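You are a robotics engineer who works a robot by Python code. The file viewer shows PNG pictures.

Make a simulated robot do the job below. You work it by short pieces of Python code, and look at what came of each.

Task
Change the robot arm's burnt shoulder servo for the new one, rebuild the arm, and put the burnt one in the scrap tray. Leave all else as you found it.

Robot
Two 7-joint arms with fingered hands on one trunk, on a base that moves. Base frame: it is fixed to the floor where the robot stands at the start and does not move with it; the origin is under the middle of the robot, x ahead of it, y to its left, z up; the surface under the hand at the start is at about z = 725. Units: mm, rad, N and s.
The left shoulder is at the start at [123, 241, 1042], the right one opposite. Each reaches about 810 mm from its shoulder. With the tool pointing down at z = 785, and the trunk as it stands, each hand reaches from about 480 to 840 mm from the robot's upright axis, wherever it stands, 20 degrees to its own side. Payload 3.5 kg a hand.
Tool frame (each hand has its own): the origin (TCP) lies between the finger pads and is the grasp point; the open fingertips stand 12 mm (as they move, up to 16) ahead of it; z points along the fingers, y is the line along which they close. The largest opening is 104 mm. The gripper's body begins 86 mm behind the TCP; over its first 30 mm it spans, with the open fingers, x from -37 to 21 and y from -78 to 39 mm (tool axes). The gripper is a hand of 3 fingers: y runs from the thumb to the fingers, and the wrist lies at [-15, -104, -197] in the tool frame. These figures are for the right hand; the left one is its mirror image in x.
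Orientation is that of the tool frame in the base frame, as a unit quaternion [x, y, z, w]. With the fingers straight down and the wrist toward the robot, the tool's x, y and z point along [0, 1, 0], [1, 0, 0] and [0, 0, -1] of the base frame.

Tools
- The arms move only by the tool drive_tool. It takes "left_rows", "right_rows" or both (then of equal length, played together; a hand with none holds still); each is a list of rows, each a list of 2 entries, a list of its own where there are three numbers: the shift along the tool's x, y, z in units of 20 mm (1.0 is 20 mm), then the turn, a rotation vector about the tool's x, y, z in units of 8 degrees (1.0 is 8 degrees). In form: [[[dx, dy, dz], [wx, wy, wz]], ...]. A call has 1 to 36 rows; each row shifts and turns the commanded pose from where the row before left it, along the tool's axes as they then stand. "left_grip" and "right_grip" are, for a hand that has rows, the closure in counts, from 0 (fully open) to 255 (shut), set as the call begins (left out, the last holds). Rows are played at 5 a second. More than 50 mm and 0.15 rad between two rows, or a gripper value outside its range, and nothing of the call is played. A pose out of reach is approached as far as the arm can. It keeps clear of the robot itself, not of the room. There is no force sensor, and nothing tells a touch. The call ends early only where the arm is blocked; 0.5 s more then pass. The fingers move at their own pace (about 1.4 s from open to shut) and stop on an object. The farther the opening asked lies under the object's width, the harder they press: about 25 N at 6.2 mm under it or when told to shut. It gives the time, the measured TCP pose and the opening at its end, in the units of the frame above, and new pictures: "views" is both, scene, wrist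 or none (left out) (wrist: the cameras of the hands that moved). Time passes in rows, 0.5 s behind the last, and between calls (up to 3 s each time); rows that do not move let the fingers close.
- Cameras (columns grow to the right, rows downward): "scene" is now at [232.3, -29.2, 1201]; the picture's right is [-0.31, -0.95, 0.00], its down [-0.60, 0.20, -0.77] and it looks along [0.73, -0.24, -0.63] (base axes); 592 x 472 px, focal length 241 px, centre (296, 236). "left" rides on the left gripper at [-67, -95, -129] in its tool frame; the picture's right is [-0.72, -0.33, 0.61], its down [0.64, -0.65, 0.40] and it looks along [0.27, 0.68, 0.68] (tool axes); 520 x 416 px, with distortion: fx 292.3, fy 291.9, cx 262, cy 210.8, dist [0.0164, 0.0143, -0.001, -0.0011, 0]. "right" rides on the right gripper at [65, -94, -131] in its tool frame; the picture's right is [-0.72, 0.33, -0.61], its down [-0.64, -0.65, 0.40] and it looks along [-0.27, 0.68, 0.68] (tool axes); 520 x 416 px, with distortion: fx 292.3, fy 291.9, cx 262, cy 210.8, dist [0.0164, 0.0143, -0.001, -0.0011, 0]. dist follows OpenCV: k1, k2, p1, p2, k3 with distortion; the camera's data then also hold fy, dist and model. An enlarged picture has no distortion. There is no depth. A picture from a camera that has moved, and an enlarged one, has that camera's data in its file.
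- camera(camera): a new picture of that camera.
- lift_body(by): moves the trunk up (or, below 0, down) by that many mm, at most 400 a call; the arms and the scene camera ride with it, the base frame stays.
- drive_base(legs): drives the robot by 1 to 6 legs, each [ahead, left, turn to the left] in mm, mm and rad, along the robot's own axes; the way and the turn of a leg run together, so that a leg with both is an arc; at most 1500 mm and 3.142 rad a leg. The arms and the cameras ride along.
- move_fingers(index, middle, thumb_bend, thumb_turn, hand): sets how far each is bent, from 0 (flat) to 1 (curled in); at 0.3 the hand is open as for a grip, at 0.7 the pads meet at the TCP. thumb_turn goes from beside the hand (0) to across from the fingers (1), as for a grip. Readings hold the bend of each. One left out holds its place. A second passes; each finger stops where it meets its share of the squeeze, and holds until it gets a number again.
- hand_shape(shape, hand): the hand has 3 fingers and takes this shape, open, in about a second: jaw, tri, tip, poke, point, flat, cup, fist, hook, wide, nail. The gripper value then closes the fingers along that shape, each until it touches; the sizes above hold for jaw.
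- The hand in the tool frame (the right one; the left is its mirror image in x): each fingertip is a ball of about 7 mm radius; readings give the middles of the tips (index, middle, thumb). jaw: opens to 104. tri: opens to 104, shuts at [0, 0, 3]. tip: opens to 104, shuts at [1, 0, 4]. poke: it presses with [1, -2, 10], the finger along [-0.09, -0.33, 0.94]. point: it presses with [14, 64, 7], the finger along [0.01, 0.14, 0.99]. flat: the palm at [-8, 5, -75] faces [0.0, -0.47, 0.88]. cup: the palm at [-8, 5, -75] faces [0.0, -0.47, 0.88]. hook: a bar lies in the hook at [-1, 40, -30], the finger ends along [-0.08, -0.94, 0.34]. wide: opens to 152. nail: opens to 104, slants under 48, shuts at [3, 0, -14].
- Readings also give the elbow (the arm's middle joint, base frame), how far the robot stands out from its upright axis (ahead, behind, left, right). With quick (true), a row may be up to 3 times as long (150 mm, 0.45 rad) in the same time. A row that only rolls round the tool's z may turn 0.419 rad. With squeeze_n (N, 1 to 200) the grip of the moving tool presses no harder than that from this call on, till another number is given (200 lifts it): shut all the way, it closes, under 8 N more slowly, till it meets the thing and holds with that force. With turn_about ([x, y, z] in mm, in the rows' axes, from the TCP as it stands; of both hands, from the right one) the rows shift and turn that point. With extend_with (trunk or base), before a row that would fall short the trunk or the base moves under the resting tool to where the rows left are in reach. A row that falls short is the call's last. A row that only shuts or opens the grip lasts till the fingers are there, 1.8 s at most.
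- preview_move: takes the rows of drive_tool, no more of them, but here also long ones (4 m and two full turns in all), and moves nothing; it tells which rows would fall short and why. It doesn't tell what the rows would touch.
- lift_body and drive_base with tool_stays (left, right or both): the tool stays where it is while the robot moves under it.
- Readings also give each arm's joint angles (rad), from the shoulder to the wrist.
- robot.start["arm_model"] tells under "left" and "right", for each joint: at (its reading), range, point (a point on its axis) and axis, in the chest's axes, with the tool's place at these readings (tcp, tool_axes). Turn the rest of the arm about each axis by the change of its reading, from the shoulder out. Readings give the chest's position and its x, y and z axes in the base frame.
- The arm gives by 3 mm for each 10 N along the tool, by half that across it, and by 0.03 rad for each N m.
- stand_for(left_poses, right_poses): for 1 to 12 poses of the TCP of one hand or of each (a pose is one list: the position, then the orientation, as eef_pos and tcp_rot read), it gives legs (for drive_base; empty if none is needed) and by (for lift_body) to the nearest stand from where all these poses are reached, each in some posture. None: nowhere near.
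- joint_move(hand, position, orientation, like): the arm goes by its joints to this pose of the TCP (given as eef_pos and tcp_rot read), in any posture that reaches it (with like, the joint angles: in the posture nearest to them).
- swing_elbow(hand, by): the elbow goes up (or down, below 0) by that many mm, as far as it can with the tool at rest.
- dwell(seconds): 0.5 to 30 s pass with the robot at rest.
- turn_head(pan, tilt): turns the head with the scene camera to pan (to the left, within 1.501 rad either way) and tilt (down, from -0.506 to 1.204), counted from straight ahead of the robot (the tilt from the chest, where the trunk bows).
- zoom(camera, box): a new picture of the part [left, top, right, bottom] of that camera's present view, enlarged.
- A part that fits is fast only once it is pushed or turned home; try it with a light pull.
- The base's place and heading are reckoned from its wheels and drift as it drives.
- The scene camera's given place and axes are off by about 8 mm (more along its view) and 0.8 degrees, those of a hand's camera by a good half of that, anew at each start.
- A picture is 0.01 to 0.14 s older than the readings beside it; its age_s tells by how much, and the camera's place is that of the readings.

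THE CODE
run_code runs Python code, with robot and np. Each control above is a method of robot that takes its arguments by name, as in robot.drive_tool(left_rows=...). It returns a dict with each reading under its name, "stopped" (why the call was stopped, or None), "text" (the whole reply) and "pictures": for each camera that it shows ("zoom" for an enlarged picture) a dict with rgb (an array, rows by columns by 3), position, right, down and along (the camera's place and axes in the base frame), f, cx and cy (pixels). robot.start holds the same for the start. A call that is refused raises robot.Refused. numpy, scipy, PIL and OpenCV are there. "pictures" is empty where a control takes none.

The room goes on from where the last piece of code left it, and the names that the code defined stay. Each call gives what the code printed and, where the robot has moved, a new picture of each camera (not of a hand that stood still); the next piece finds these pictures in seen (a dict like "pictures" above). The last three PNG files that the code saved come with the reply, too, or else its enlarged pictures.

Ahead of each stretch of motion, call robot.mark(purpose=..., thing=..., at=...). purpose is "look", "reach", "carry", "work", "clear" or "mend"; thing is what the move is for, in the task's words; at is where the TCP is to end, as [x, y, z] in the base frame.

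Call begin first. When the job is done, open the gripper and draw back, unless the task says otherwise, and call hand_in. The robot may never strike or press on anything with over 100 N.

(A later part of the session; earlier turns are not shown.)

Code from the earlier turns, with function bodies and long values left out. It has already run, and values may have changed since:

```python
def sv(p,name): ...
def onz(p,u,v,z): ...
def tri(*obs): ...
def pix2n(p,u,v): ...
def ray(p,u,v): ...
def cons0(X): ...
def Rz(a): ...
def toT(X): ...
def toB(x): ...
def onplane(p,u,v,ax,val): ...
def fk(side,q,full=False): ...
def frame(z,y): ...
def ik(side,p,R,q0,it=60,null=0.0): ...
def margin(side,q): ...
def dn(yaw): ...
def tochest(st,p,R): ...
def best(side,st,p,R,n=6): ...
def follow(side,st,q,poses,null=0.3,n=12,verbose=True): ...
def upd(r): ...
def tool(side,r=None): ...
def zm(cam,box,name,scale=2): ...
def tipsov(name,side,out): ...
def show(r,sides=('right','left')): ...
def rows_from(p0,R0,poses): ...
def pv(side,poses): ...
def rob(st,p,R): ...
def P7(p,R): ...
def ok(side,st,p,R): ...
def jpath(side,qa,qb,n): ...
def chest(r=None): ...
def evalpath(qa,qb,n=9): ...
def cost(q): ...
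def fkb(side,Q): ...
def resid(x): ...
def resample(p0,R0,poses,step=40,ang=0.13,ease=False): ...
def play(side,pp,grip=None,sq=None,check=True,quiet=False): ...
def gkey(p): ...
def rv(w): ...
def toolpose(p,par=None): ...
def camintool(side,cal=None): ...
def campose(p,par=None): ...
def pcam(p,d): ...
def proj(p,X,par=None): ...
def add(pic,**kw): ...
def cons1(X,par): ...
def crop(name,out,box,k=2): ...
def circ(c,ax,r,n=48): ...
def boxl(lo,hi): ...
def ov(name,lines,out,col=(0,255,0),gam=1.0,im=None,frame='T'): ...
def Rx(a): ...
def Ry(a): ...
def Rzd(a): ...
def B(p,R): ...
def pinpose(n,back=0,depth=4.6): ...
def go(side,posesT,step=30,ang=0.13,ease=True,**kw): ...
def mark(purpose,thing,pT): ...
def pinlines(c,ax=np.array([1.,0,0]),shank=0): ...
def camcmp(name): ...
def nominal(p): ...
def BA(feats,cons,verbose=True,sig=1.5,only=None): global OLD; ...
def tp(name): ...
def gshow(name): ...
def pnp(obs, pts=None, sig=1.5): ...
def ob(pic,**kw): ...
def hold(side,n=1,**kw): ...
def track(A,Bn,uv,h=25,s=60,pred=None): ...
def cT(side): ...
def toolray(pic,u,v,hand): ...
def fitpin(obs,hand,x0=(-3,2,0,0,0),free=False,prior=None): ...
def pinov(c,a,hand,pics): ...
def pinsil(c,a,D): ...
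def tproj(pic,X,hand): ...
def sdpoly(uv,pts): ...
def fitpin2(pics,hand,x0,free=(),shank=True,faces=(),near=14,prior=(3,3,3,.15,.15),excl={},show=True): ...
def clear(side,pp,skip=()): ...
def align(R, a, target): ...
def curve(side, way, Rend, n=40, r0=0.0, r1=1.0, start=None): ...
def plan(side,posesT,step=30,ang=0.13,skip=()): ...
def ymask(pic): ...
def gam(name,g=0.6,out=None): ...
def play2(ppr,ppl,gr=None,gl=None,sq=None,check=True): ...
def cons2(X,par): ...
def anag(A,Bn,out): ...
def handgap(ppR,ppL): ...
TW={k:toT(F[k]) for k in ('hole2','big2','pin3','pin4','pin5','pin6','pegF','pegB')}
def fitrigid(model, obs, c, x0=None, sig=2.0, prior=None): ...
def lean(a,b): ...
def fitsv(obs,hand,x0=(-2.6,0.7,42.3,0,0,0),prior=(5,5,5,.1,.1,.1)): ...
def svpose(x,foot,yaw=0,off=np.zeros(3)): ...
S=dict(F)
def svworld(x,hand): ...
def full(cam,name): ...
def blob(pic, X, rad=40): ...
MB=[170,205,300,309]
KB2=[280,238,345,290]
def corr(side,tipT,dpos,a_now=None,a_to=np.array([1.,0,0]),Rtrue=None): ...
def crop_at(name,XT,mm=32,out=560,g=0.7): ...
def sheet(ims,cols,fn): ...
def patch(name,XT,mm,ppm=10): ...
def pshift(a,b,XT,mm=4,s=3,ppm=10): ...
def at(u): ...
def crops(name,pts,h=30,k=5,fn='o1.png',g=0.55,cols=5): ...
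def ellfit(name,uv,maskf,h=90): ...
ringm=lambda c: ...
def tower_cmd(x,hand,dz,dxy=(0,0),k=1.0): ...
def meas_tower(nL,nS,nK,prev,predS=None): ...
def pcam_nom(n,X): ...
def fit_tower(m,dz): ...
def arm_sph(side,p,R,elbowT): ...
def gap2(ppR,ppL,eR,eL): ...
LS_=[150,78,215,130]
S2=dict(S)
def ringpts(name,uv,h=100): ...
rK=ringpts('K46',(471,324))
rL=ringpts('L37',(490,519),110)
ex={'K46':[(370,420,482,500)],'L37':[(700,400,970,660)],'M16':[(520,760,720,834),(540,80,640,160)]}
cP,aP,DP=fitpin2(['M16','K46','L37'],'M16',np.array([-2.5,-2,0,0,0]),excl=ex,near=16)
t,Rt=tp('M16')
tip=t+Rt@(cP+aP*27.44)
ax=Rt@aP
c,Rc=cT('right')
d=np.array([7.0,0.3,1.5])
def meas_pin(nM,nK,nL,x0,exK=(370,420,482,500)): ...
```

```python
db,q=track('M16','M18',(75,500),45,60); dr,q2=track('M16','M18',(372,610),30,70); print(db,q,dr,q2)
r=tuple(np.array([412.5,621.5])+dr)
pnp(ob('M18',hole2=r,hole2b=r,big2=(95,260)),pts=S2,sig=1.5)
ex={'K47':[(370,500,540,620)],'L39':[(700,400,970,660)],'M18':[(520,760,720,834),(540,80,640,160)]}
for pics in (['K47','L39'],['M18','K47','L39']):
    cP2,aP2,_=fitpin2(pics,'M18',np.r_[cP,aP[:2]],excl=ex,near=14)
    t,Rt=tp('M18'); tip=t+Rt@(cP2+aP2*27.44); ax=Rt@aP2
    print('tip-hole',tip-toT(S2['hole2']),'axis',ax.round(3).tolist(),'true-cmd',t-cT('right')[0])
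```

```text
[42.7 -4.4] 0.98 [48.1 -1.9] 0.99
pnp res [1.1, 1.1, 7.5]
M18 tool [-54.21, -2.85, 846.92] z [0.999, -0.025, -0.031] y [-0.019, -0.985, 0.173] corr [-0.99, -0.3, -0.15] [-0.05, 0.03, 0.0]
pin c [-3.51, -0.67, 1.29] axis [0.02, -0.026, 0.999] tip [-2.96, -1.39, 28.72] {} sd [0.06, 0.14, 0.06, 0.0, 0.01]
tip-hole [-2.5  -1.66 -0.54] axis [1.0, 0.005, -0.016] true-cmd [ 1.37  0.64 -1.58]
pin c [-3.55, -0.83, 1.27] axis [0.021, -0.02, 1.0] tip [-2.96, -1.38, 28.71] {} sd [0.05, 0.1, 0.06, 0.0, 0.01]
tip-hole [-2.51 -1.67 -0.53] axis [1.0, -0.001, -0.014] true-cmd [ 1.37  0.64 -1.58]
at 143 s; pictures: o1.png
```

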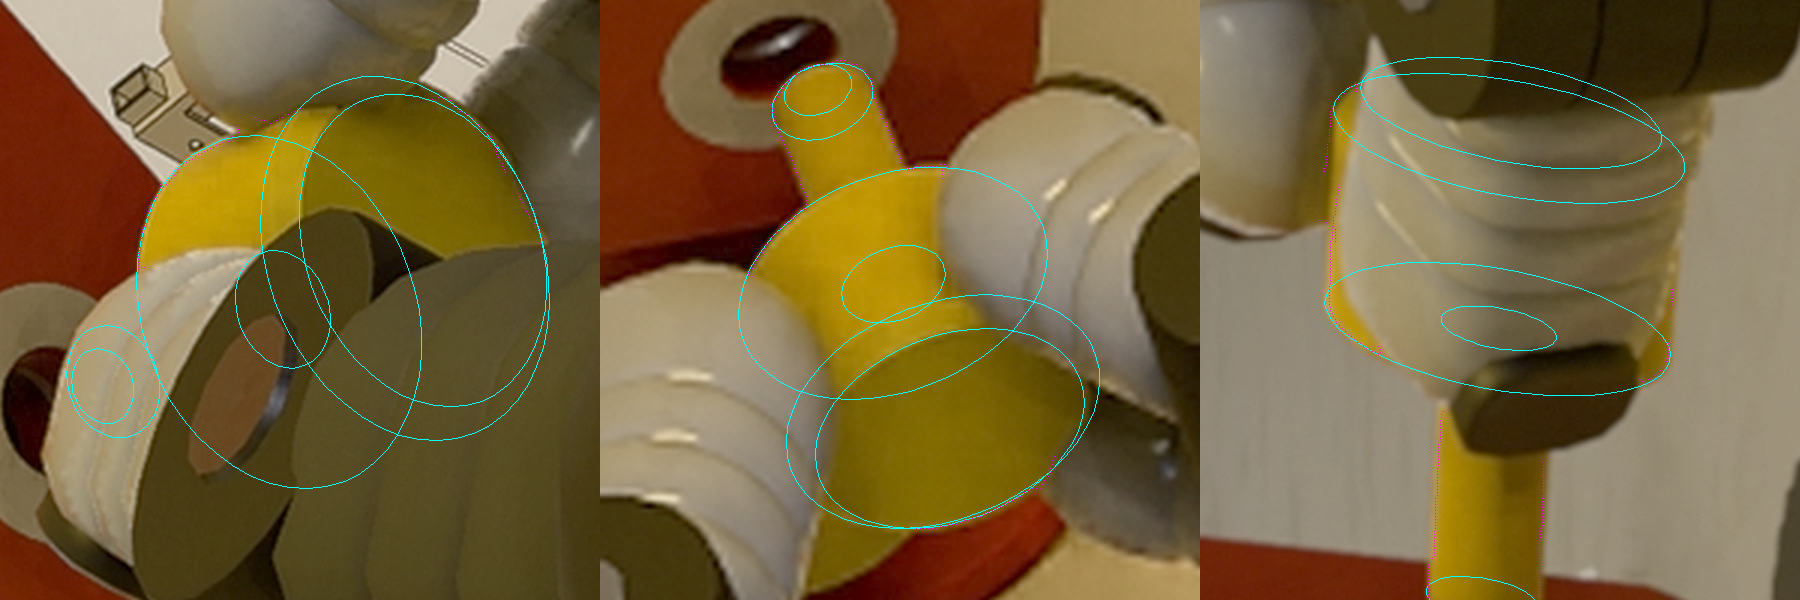

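```python
c,Rc=cT('right')
play('right',[B(c+np.array(d),Rc) for d in ([0.8,1.5,0.5],[2.6,1.6,0.55],[5.5,1.6,0.55],[9.5,1.6,0.55])])
zm('right',MB,'M19'); zm('scene',KB2,'K48'); zm('left',LS_,'L40')
print('pin in grip',track('M18','M19',(625,455),25,25),'tower',track('K47','K48',(345,160),30,15),'left',track('L39','L40',(150,580),40,25))
```

```text
t 144.5 stopped None base [295.7, 389.7, -0.515] chest [385.4, 341.2, 1047.3]
right T [-44.04  -0.75 847.7 ] z [0.999, -0.025, -0.03] y [-0.019, -0.985, 0.172] w 10.4 tips [[5.1, 9.4, 3.2], [-10.7, 10.4, 4.2], [1.5, -13.7, 3.4]] 
   q [0.503, 0.003, -0.88, 1.798, -1.449, -1.478, 2.637] elbow [-427.51  -92.93  752.9 ]
   rows 4 meas-cmd (T axes) [2.05, 1.14, -1.35] deg [0.13, 0.28, 0.09]
pin in grip (array([ 7. , -1.1]), 0.99) tower (array([-0.6, -0.4]), 0.99) left (array([-0.1,  1.1]), 0.99)
at 144 s; pictures: scene, right, M19.png, K48.png, L40.png
```

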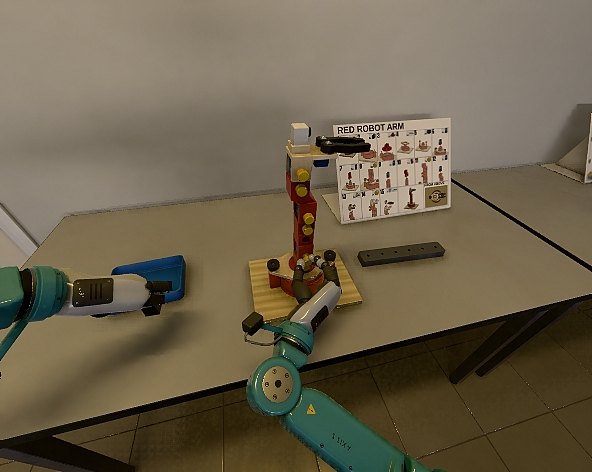

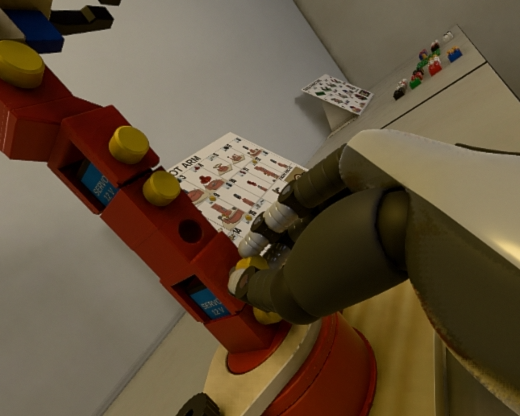

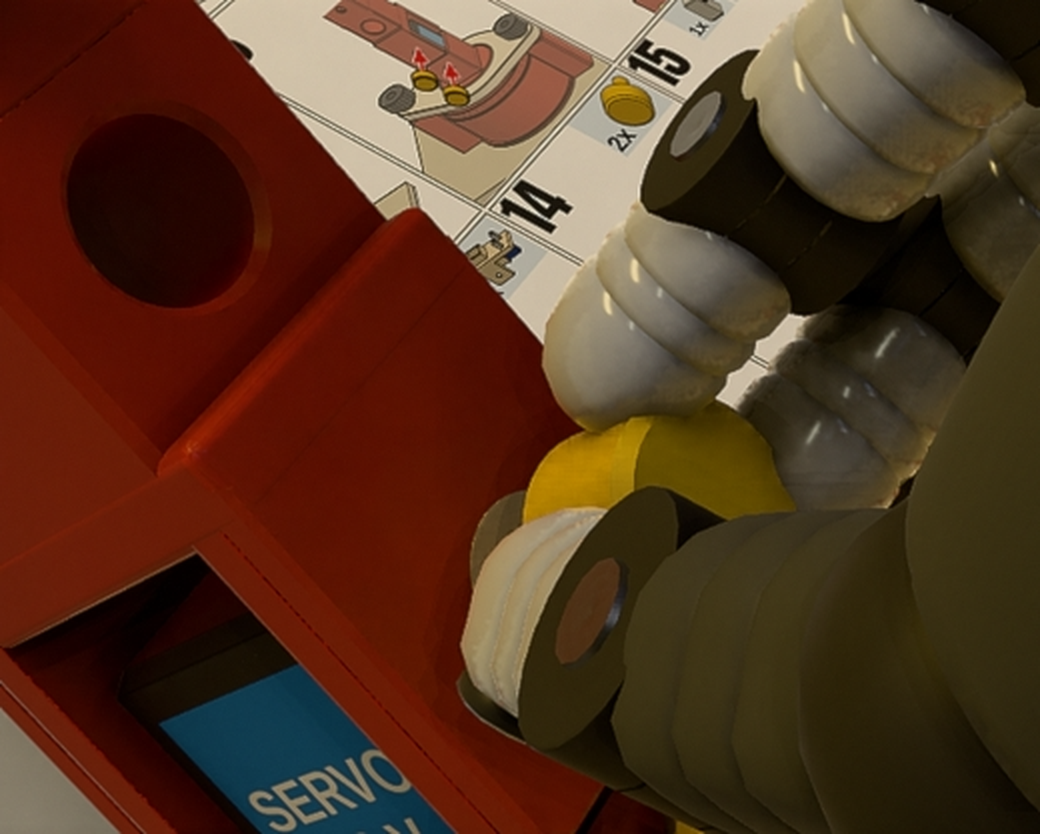

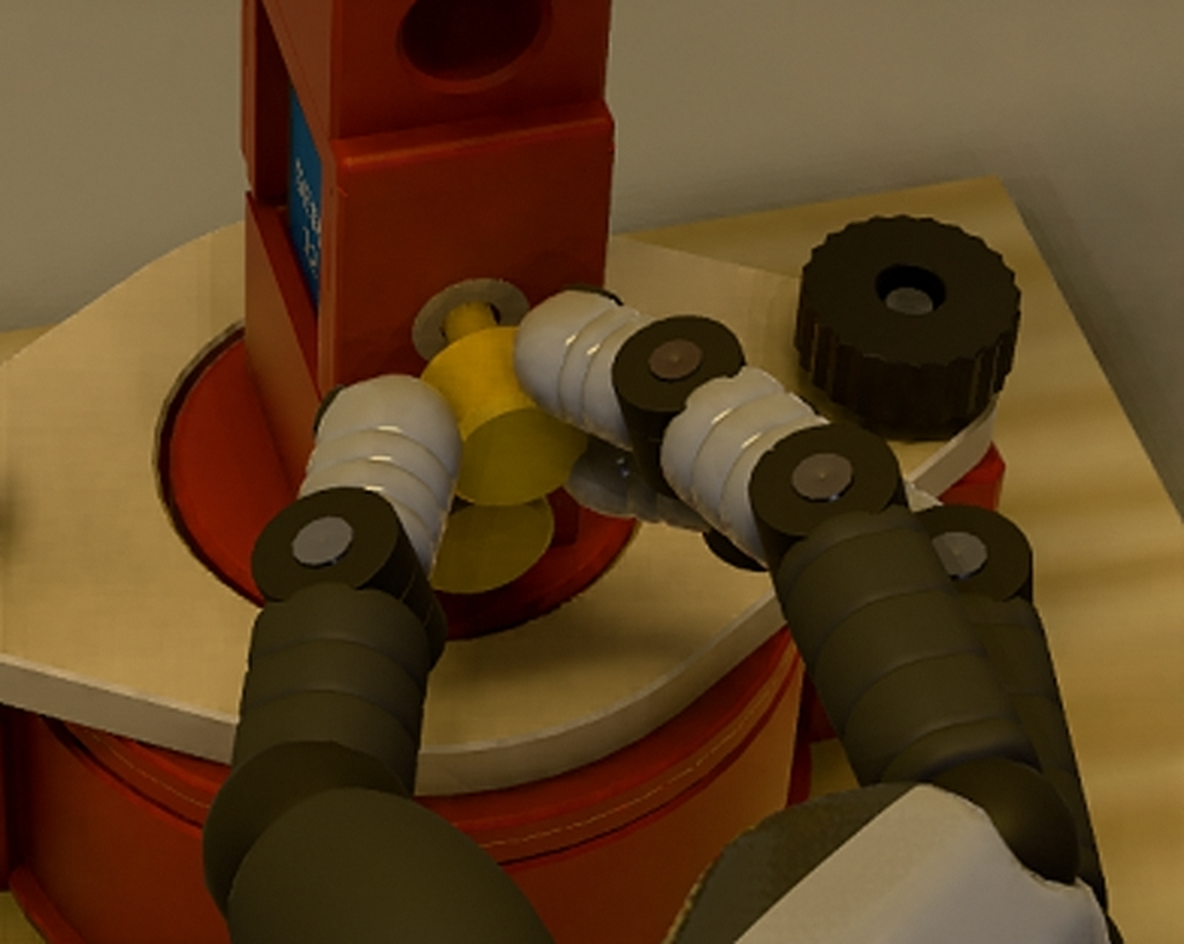

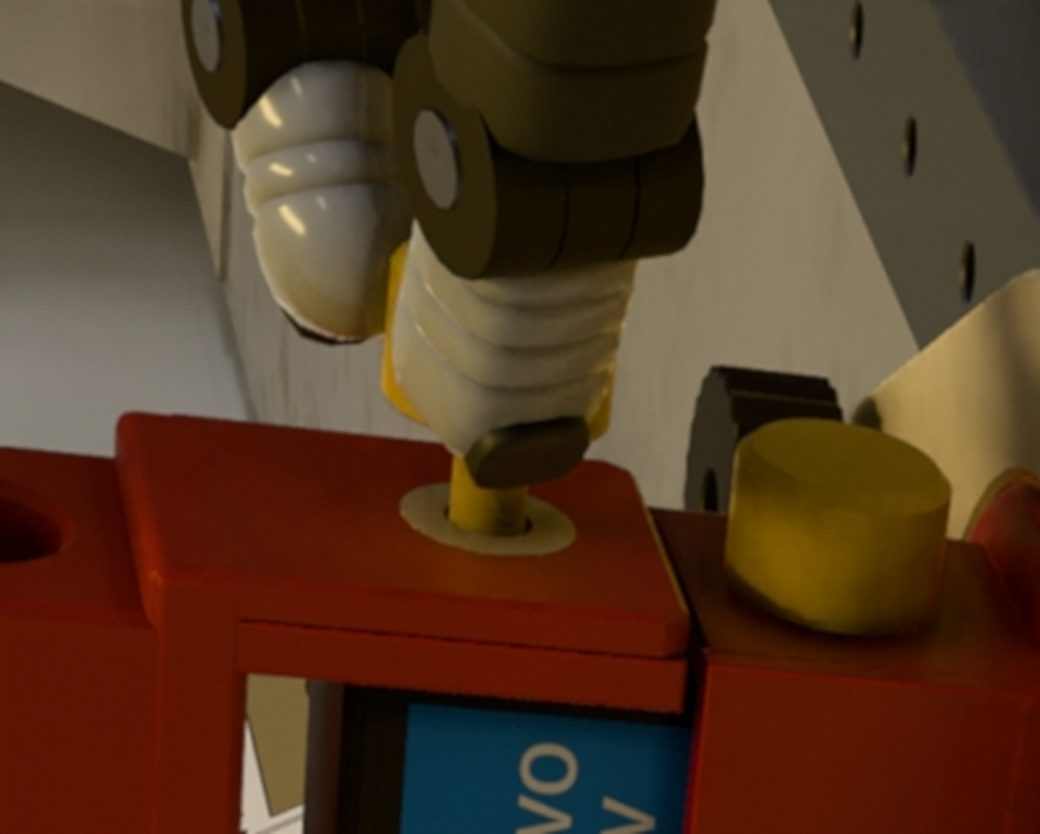

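```python
c2,Rc2=cT('right')
def at2(d): return B(c2+[d,0,0],Rc2)
mark('work','upper pin (press home)',c2+[15.2,0,0])
play('right',[at2(d) for d in (3.5,7,9.8,12,13.8,15.2)])
zm('right',MB,'M20'); zm('scene',KB2,'K49'); zm('left',LS_,'L41')
print('pin in grip',track('M19','M20',(632,455),25,25),'tower',track('K47','K49',(345,160),30,35),'knob',track('K47','K49',(911,288),40,15),'left',track('L39','L41',(150,580),40,45))
```

```text
t 146.2 stopped None base [295.6, 389.8, -0.515] chest [385.7, 339.9, 1047.9]
right T [-33.14  -0.3  847.5 ] z [0.999, -0.025, -0.029] y [-0.02, -0.985, 0.171] w 10.3 tips [[5.1, 9.4, 3.2], [-12.4, 10.7, 4.4], [0.5, -11.5, 1.9]] 
   q [0.531, -0.012, -0.862, 1.754, -1.435, -1.463, 2.648] elbow [-415.55  -87.82  753.9 ]
   rows 6 meas-cmd (T axes) [-2.26, 1.6, -1.55] deg [0.14, 0.2, 0.07]
pin in grip (array([ 8. , -5.8]), 0.97) tower (array([-13. , -18.3]), 0.99) knob (array([-2.5, -0.4]), 0.99) left (array([-2.7, 40.7]), 0.99)
at 146 s; pictures: scene, right, M20.png, K49.png, L41.png
```

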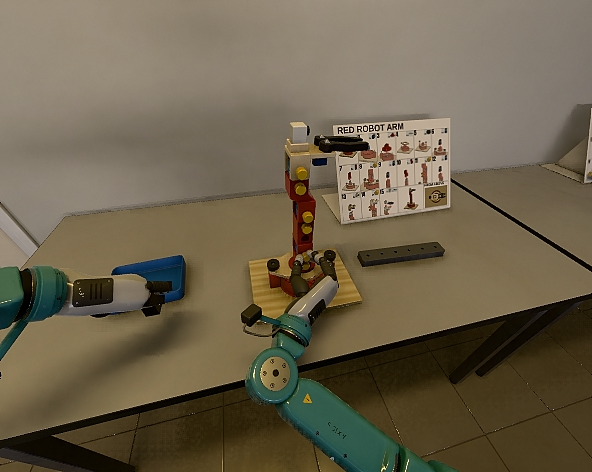

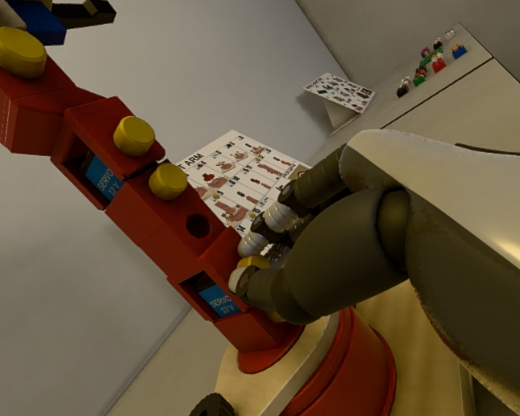

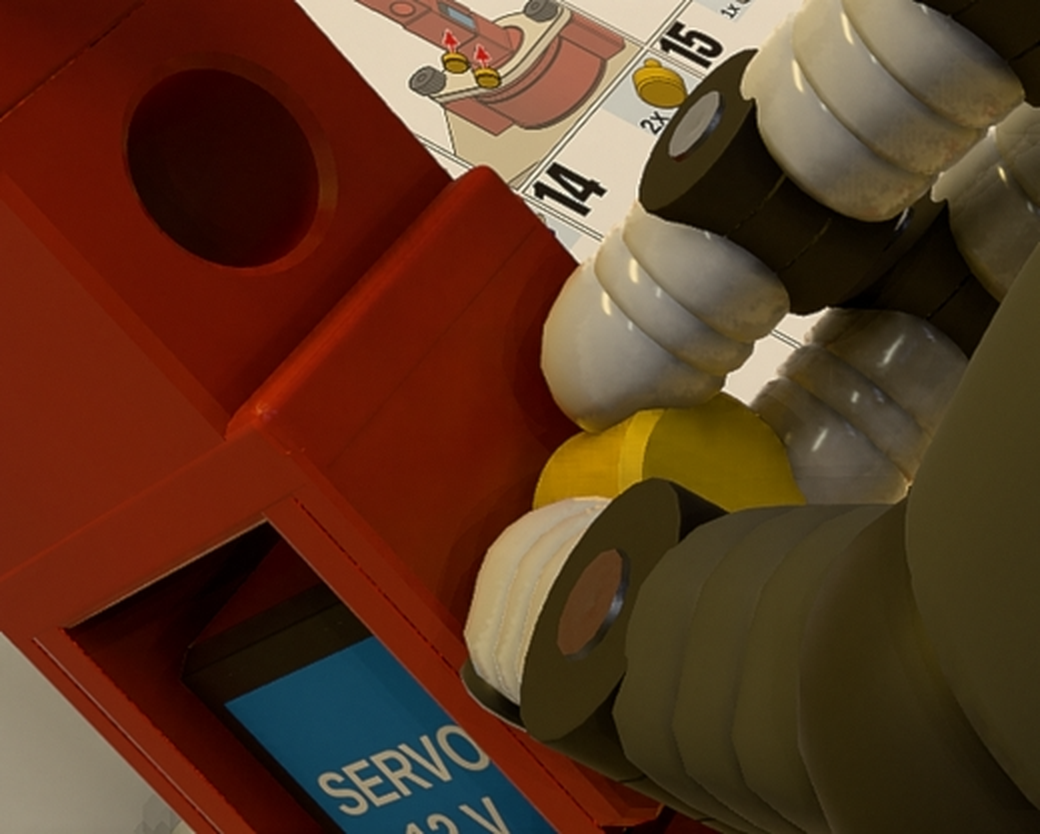

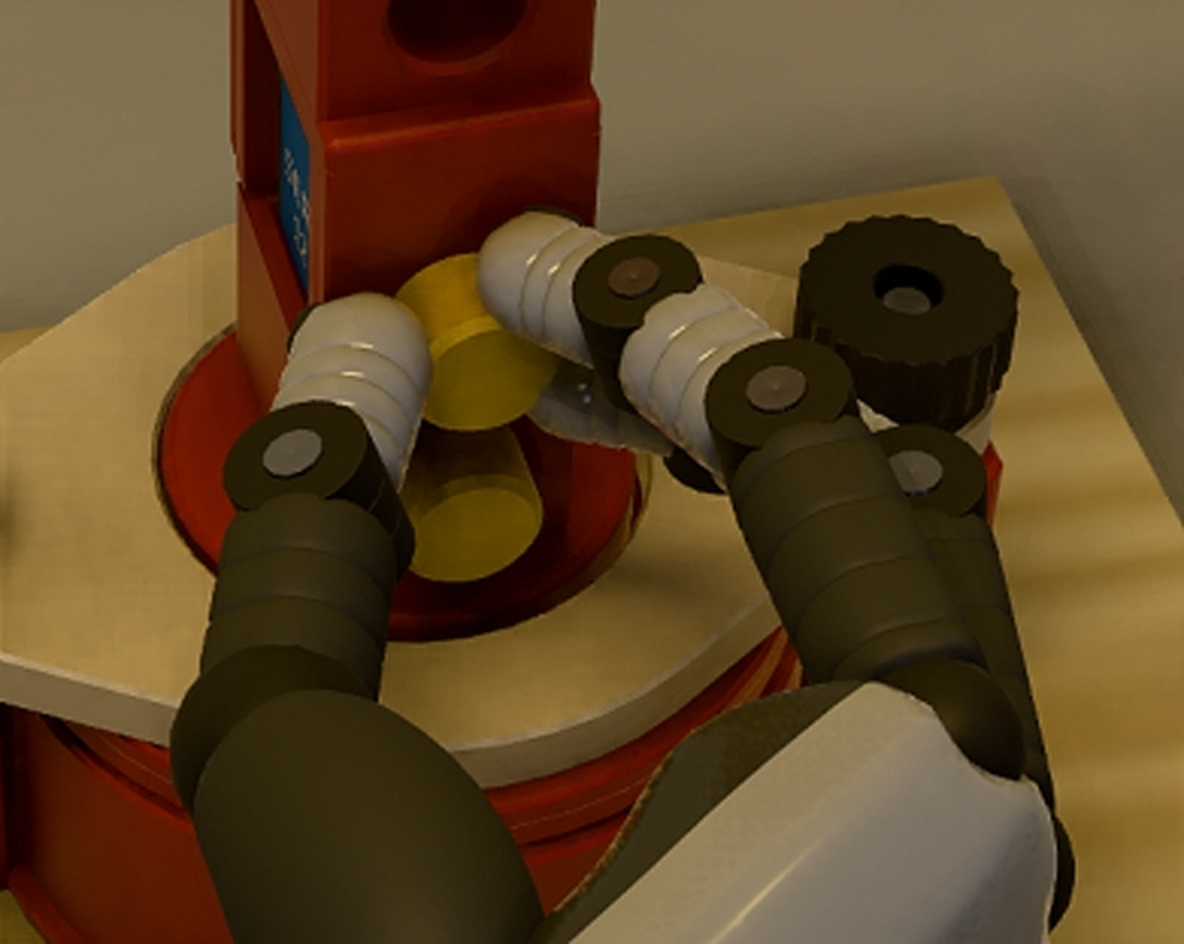

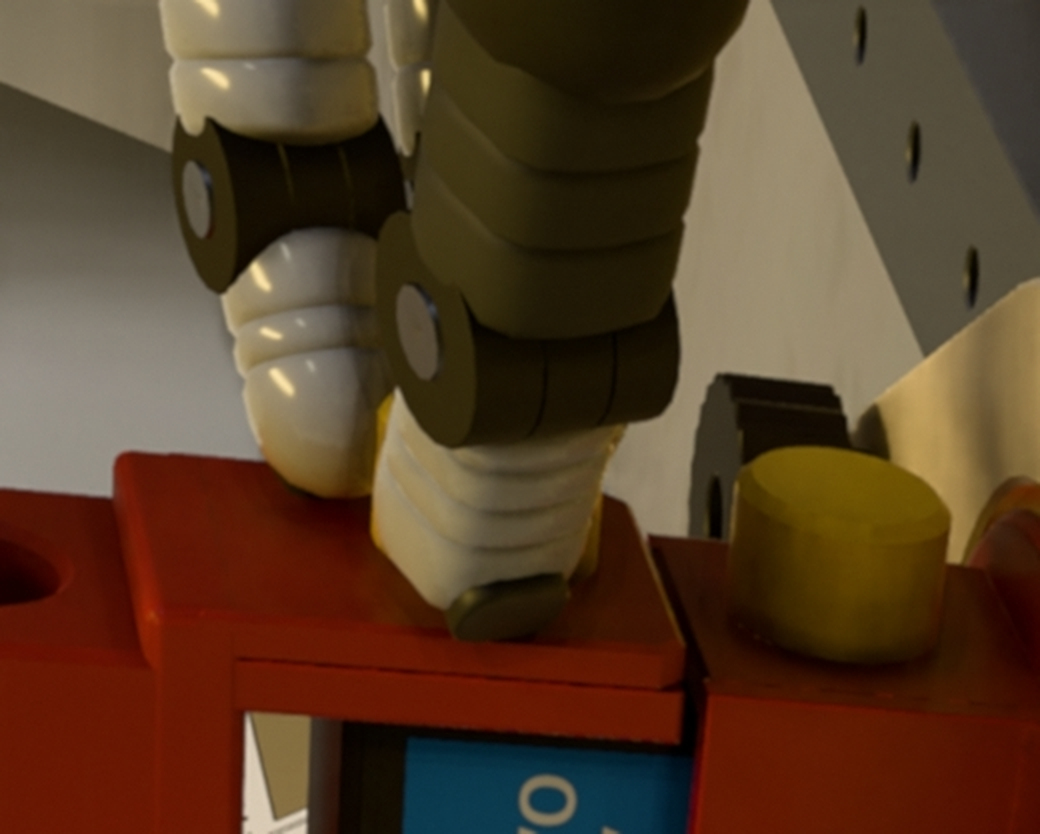

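```python
X=np.array([-26,-1,850.])
sheet([crop_at(n,X,30,600) for n in ['G6','G7','K49']],3,'o1.png')
sheet([crop_at(n,X,30,600) for n in ['H6','H7','M20']],3,'o2.png')
for a in ('G6','G7'):
    for nm,XT,mm in (('cheek TL',[-23,14,870.5],4),('cheek TR',[-23,-16,870.5],4),('big',[-18,-0.9,880],5),('pin top',[-24,-1+3,851.5],3),('pin face',[-35,-1,836],4)):
        print(a,nm,pshift(a,'K49',np.array(XT,float),mm,5))
```

```text
G6 cheek TL (array([-0.4, -1.7]), 0.86)
G6 cheek TR (array([-0.7, -1.9]), 0.99)
G6 big (array([-0.8, -1.7]), 0.96)
G6 pin top (array([-0.4, -1.7]), 0.99)
G6 pin face (array([-0.5, -1.7]), 0.99)
G7 cheek TL (array([-1.6, -2.4]), 0.74)
G7 cheek TR (array([-1.7, -2. ]), 0.99)
G7 big (array([-1.7, -2.2]), 0.96)
G7 pin top (array([-1.8, -2. ]), 0.99)
G7 pin face (array([-1.8, -2. ]), 0.98)
at 146 s; pictures: o1.png, o2.png
```

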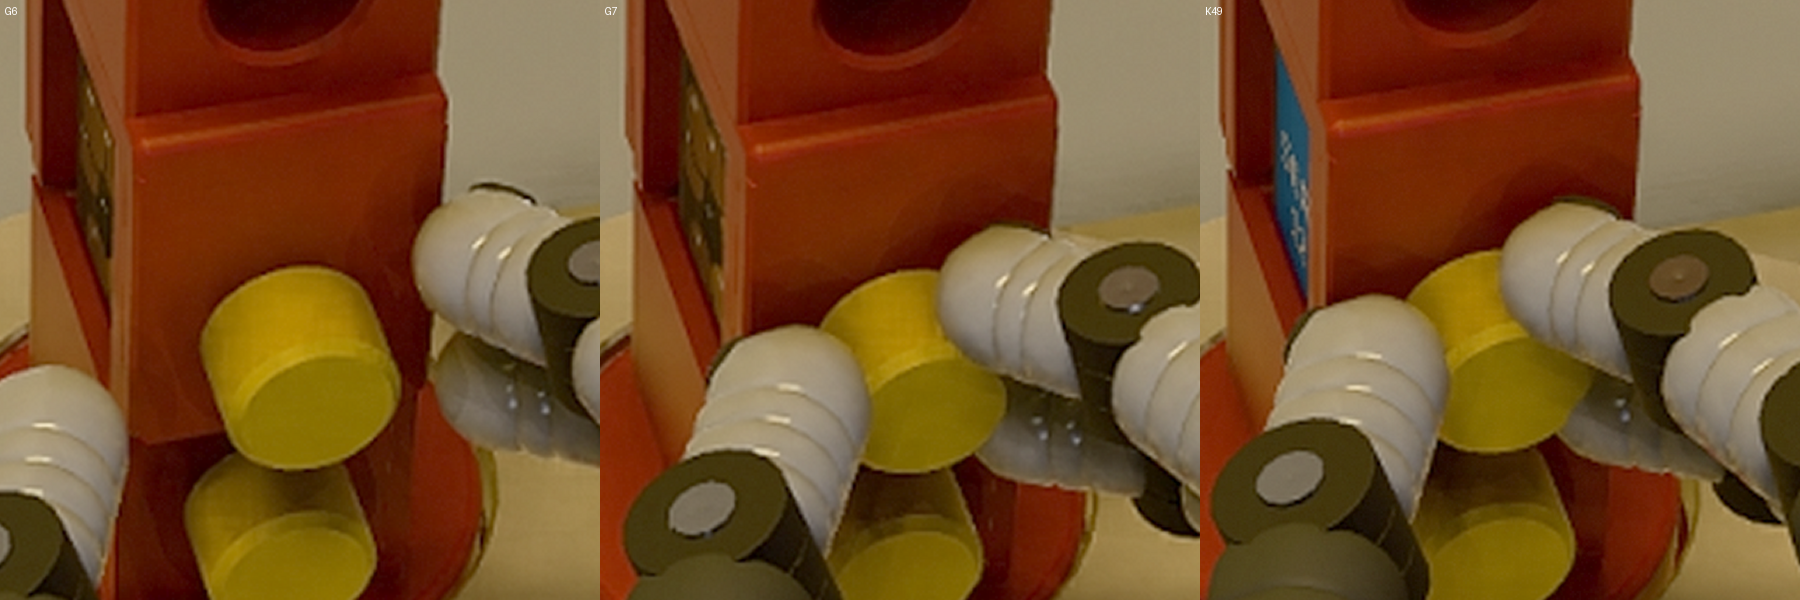

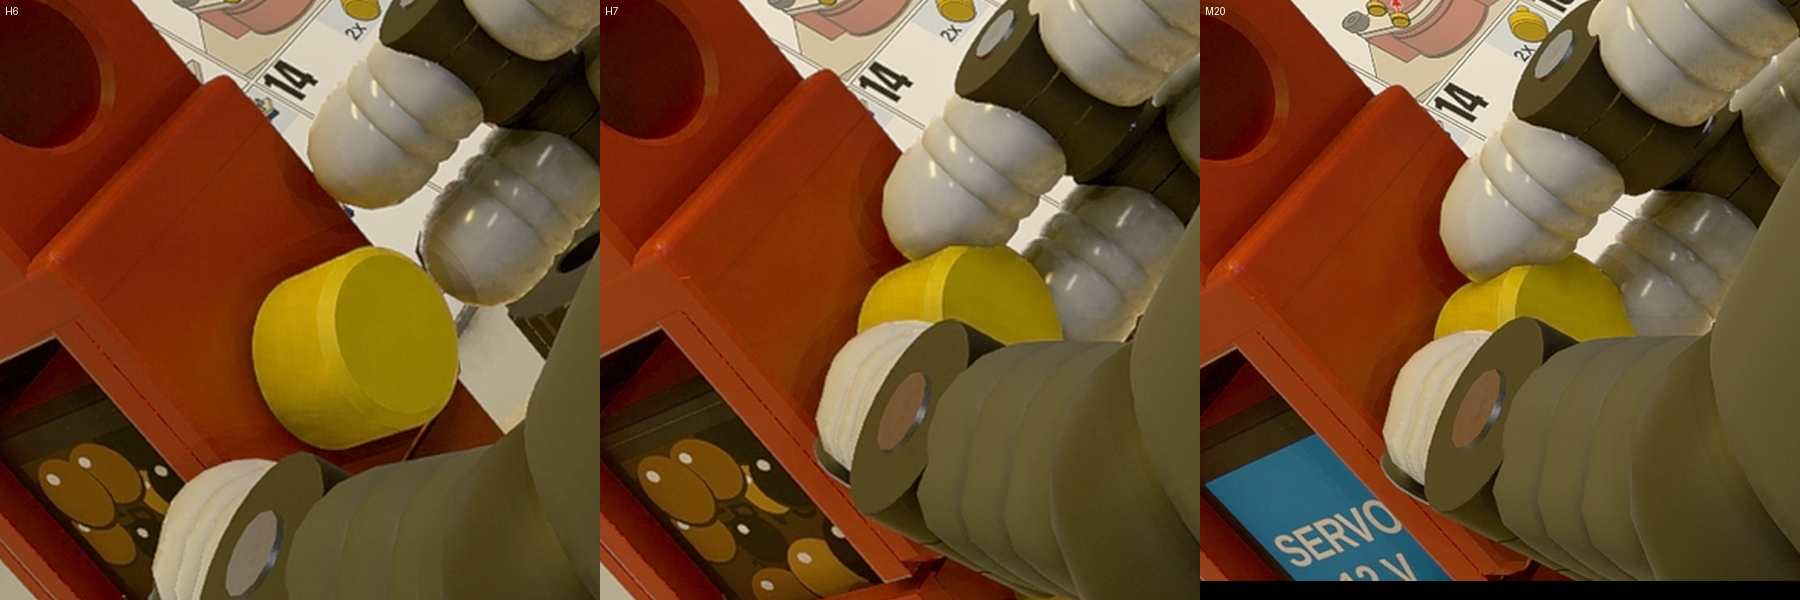

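```python
mark('work','upper pin (light test pull)',c2+[8.4,0,0])
play('right',[at2(d) for d in (13,10.6,8.4)])
zm('right',MB,'M21'); zm('scene',KB2,'K50'); zm('left',LS_,'L42')
print('pin in grip',track('M20','M21',(640,450),25,25),'tower',track('K47','K50',(345,160),30,35),'knob',track('K47','K50',(911,288),40,15),'left',track('L39','L42',(150,580),40,45))
for a in ('G6',):
    for nm,XT,mm in (('cheek TL',[-23,14,870.5],4),('cheek TR',[-23,-16,870.5],4),('big',[-18,-0.9,880],5),('pin top',[-24,-1+3,851.5],3),('pin face',[-35,-1,836],4)):
        print(a,nm,pshift(a,'K50',np.array(XT,float),mm,5))
```

```text
t 147.0 stopped None base [295.8, 389.7, -0.514] chest [386.2, 340.0, 1047.3]
right T [-36.03   0.26 848.6 ] z [0.999, -0.023, -0.03] y [-0.018, -0.985, 0.173] w 9.9 tips [[6.7, 7.2, 3.2], [-12.4, 10.7, 4.4], [0.9, -12.9, 3.4]] 
   q [0.52, -0.005, -0.866, 1.768, -1.44, -1.464, 2.646] elbow [-417.2   -89.99  752.2 ]
   rows 3 meas-cmd (T axes) [1.65, 2.15, -0.45] deg [0.05, 0.27, 0.17]
pin in grip (array([-6.1,  6. ]), 0.98) tower (array([-2.8,  2.5]), 0.99) knob (array([1.7, 0.5]), 0.98) left (array([ 2.9, -0.1]), 0.99)
G6 cheek TL (array([0.4, 0.4]), 0.87)
G6 cheek TR (array([0.3, 0.3]), 0.99)
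G6 big (array([0.3, 0.4]), 0.98)
G6 pin top (array([0.1, 0.4]), 0.99)
G6 pin face (array([0.3, 0.3]), 0.98)
at 147 s; pictures: scene, M21.png, K50.png, L42.png
```

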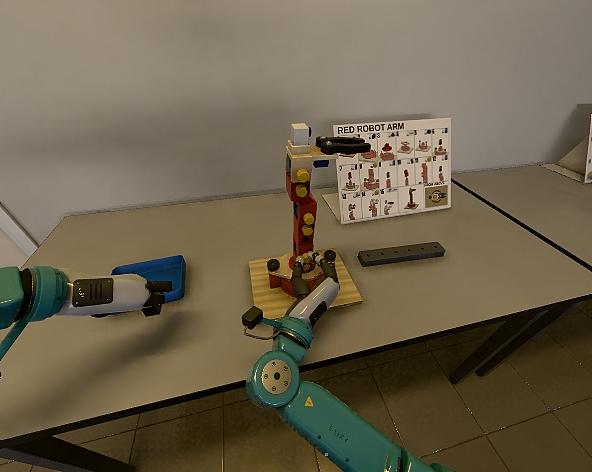

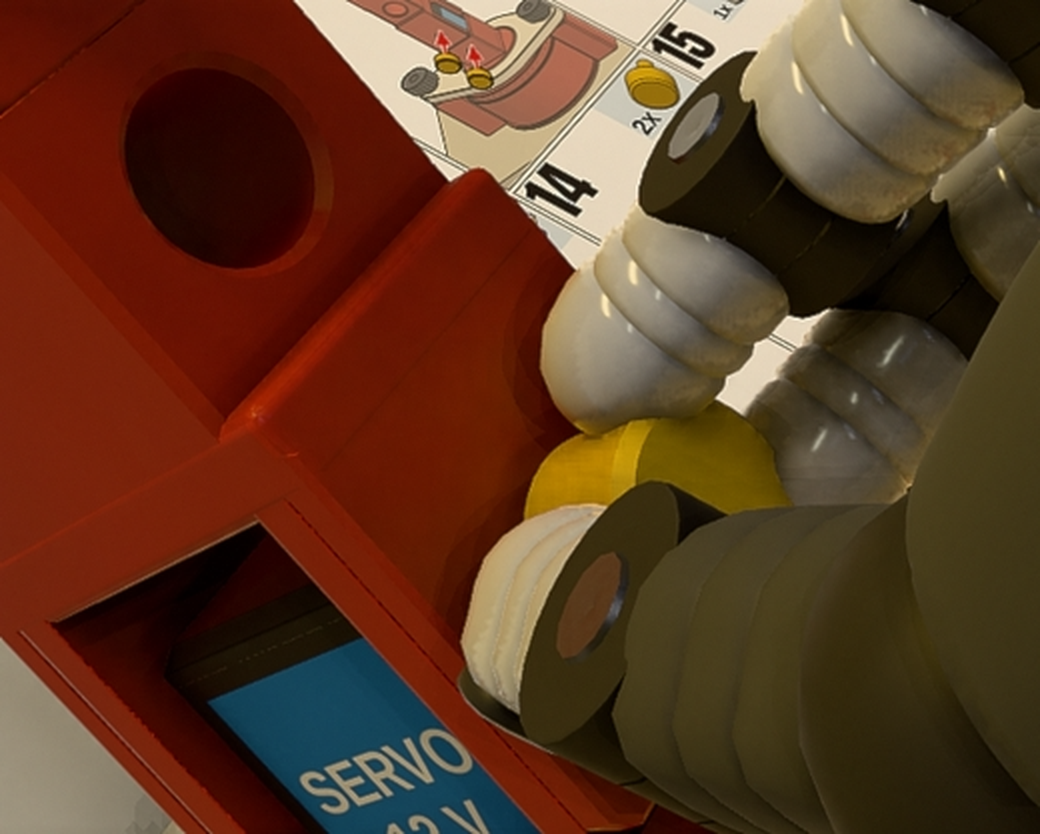

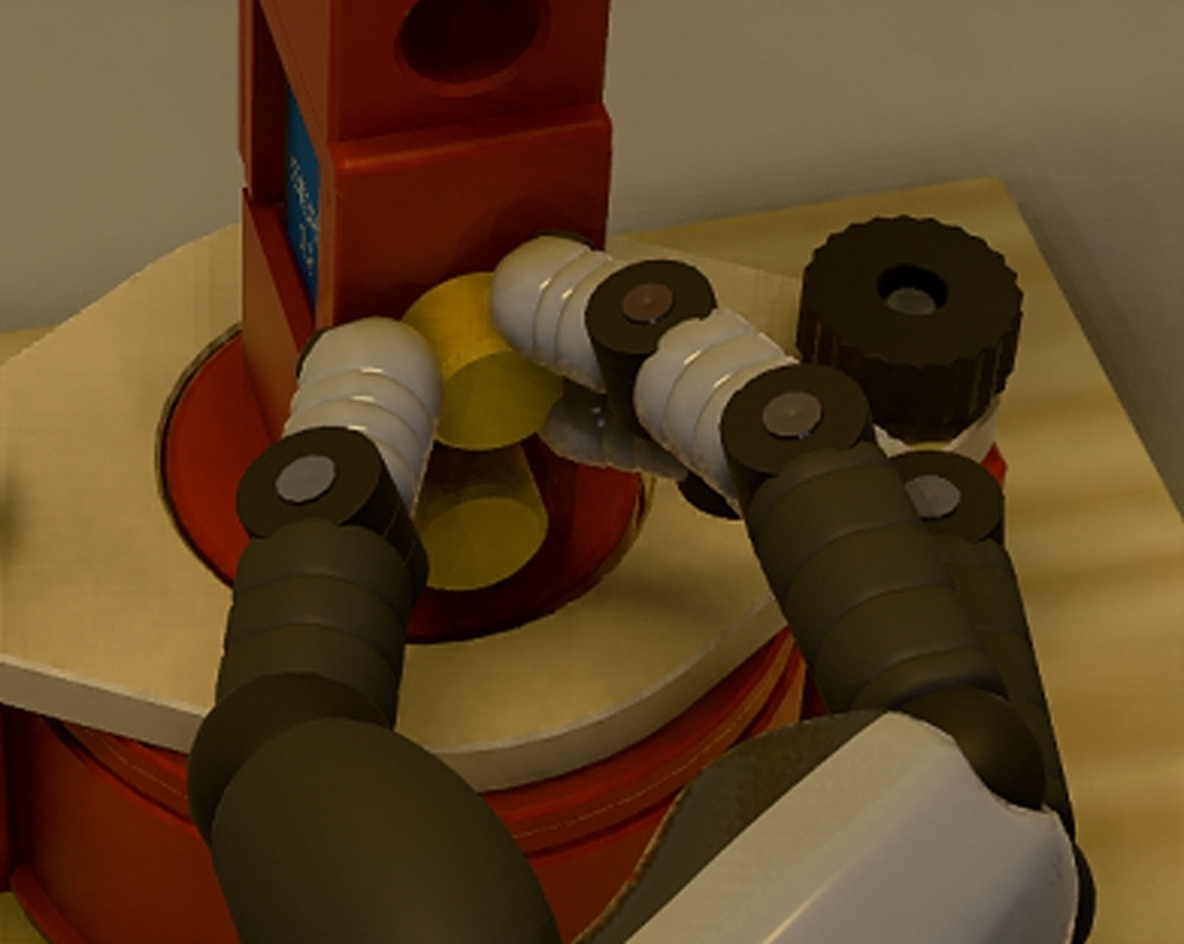

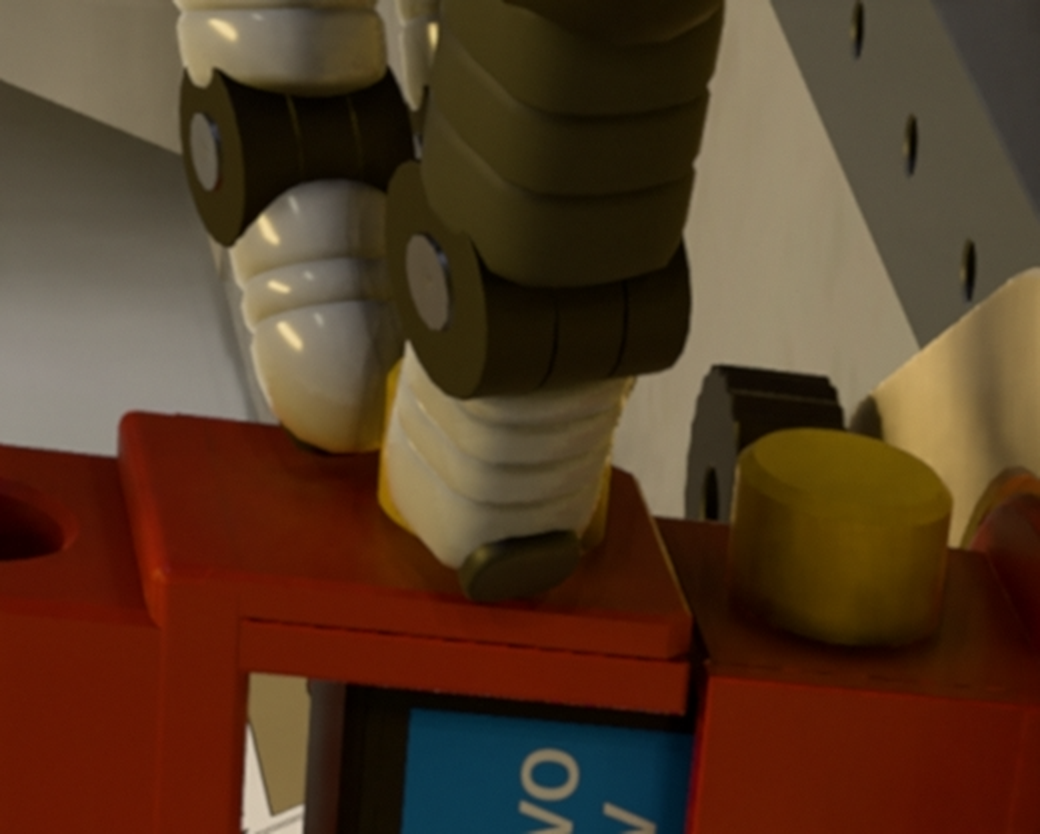

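```python
play('right',[at2(6.8)])
zm('right',MB,'M22'); zm('scene',KB2,'K51'); zm('left',LS_,'L43')
print('pin in grip',track('M21','M22',(634,455),25,25),'tower',track('K50','K51',(345,160),30,35),'knob',track('K50','K51',(911,288),40,15),'left',track('L42','L43',(150,580),40,45),track('L42','L43',(850,480),60,45),track('L42','L43',(520,565),45,45))
for a in ('G6',):
    for nm,XT,mm in (('cheek TL',[-23,14,870.5],4),('cheek TR',[-23,-16,870.5],4),('big',[-18,-0.9,880],5),('pin top',[-24,-1+3,851.5],3),('pin face',[-35,-1,836],4)):
        print(a,nm,pshift(a,'K51',np.array(XT,float),mm,5))
```

```text
t 147.6 stopped None base [295.7, 389.7, -0.514] chest [386.2, 340.0, 1047.2]
right T [-36.64  -1.56 847.6 ] z [0.999, -0.023, -0.03] y [-0.018, -0.985, 0.173] w 10.4 tips [[6.1, 8.9, 2.8], [-12.4, 10.7, 4.4], [0.9, -12.9, 3.4]] 
   q [0.517, -0.003, -0.867, 1.775, -1.44, -1.464, 2.642] elbow [-418.74  -91.68  750.8 ]
   rows 1 meas-cmd (T axes) [2.65, 0.34, -1.45] deg [0.05, 0.27, 0.17]
pin in grip (array([-1.9,  0.8]), 0.99) tower (array([6.4, 5.9]), 0.99) knob (array([-0.2, -0.3]), 0.99) left (array([ -2.3, -17.3]), 0.99) (array([ -2.6, -16.8]), 0.93) (array([  0.6, -19.9]), 1.0)
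G6 cheek TL (array([1.1, 1.1]), 0.88)
G6 cheek TR (array([1.1, 1. ]), 0.99)
G6 big (array([1.1, 1.1]), 0.98)
G6 pin top (array([0.7, 1.2]), 0.99)
G6 pin face (array([0.9, 1.1]), 0.98)
at 148 s; pictures: scene, M22.png, K51.png, L43.png
```

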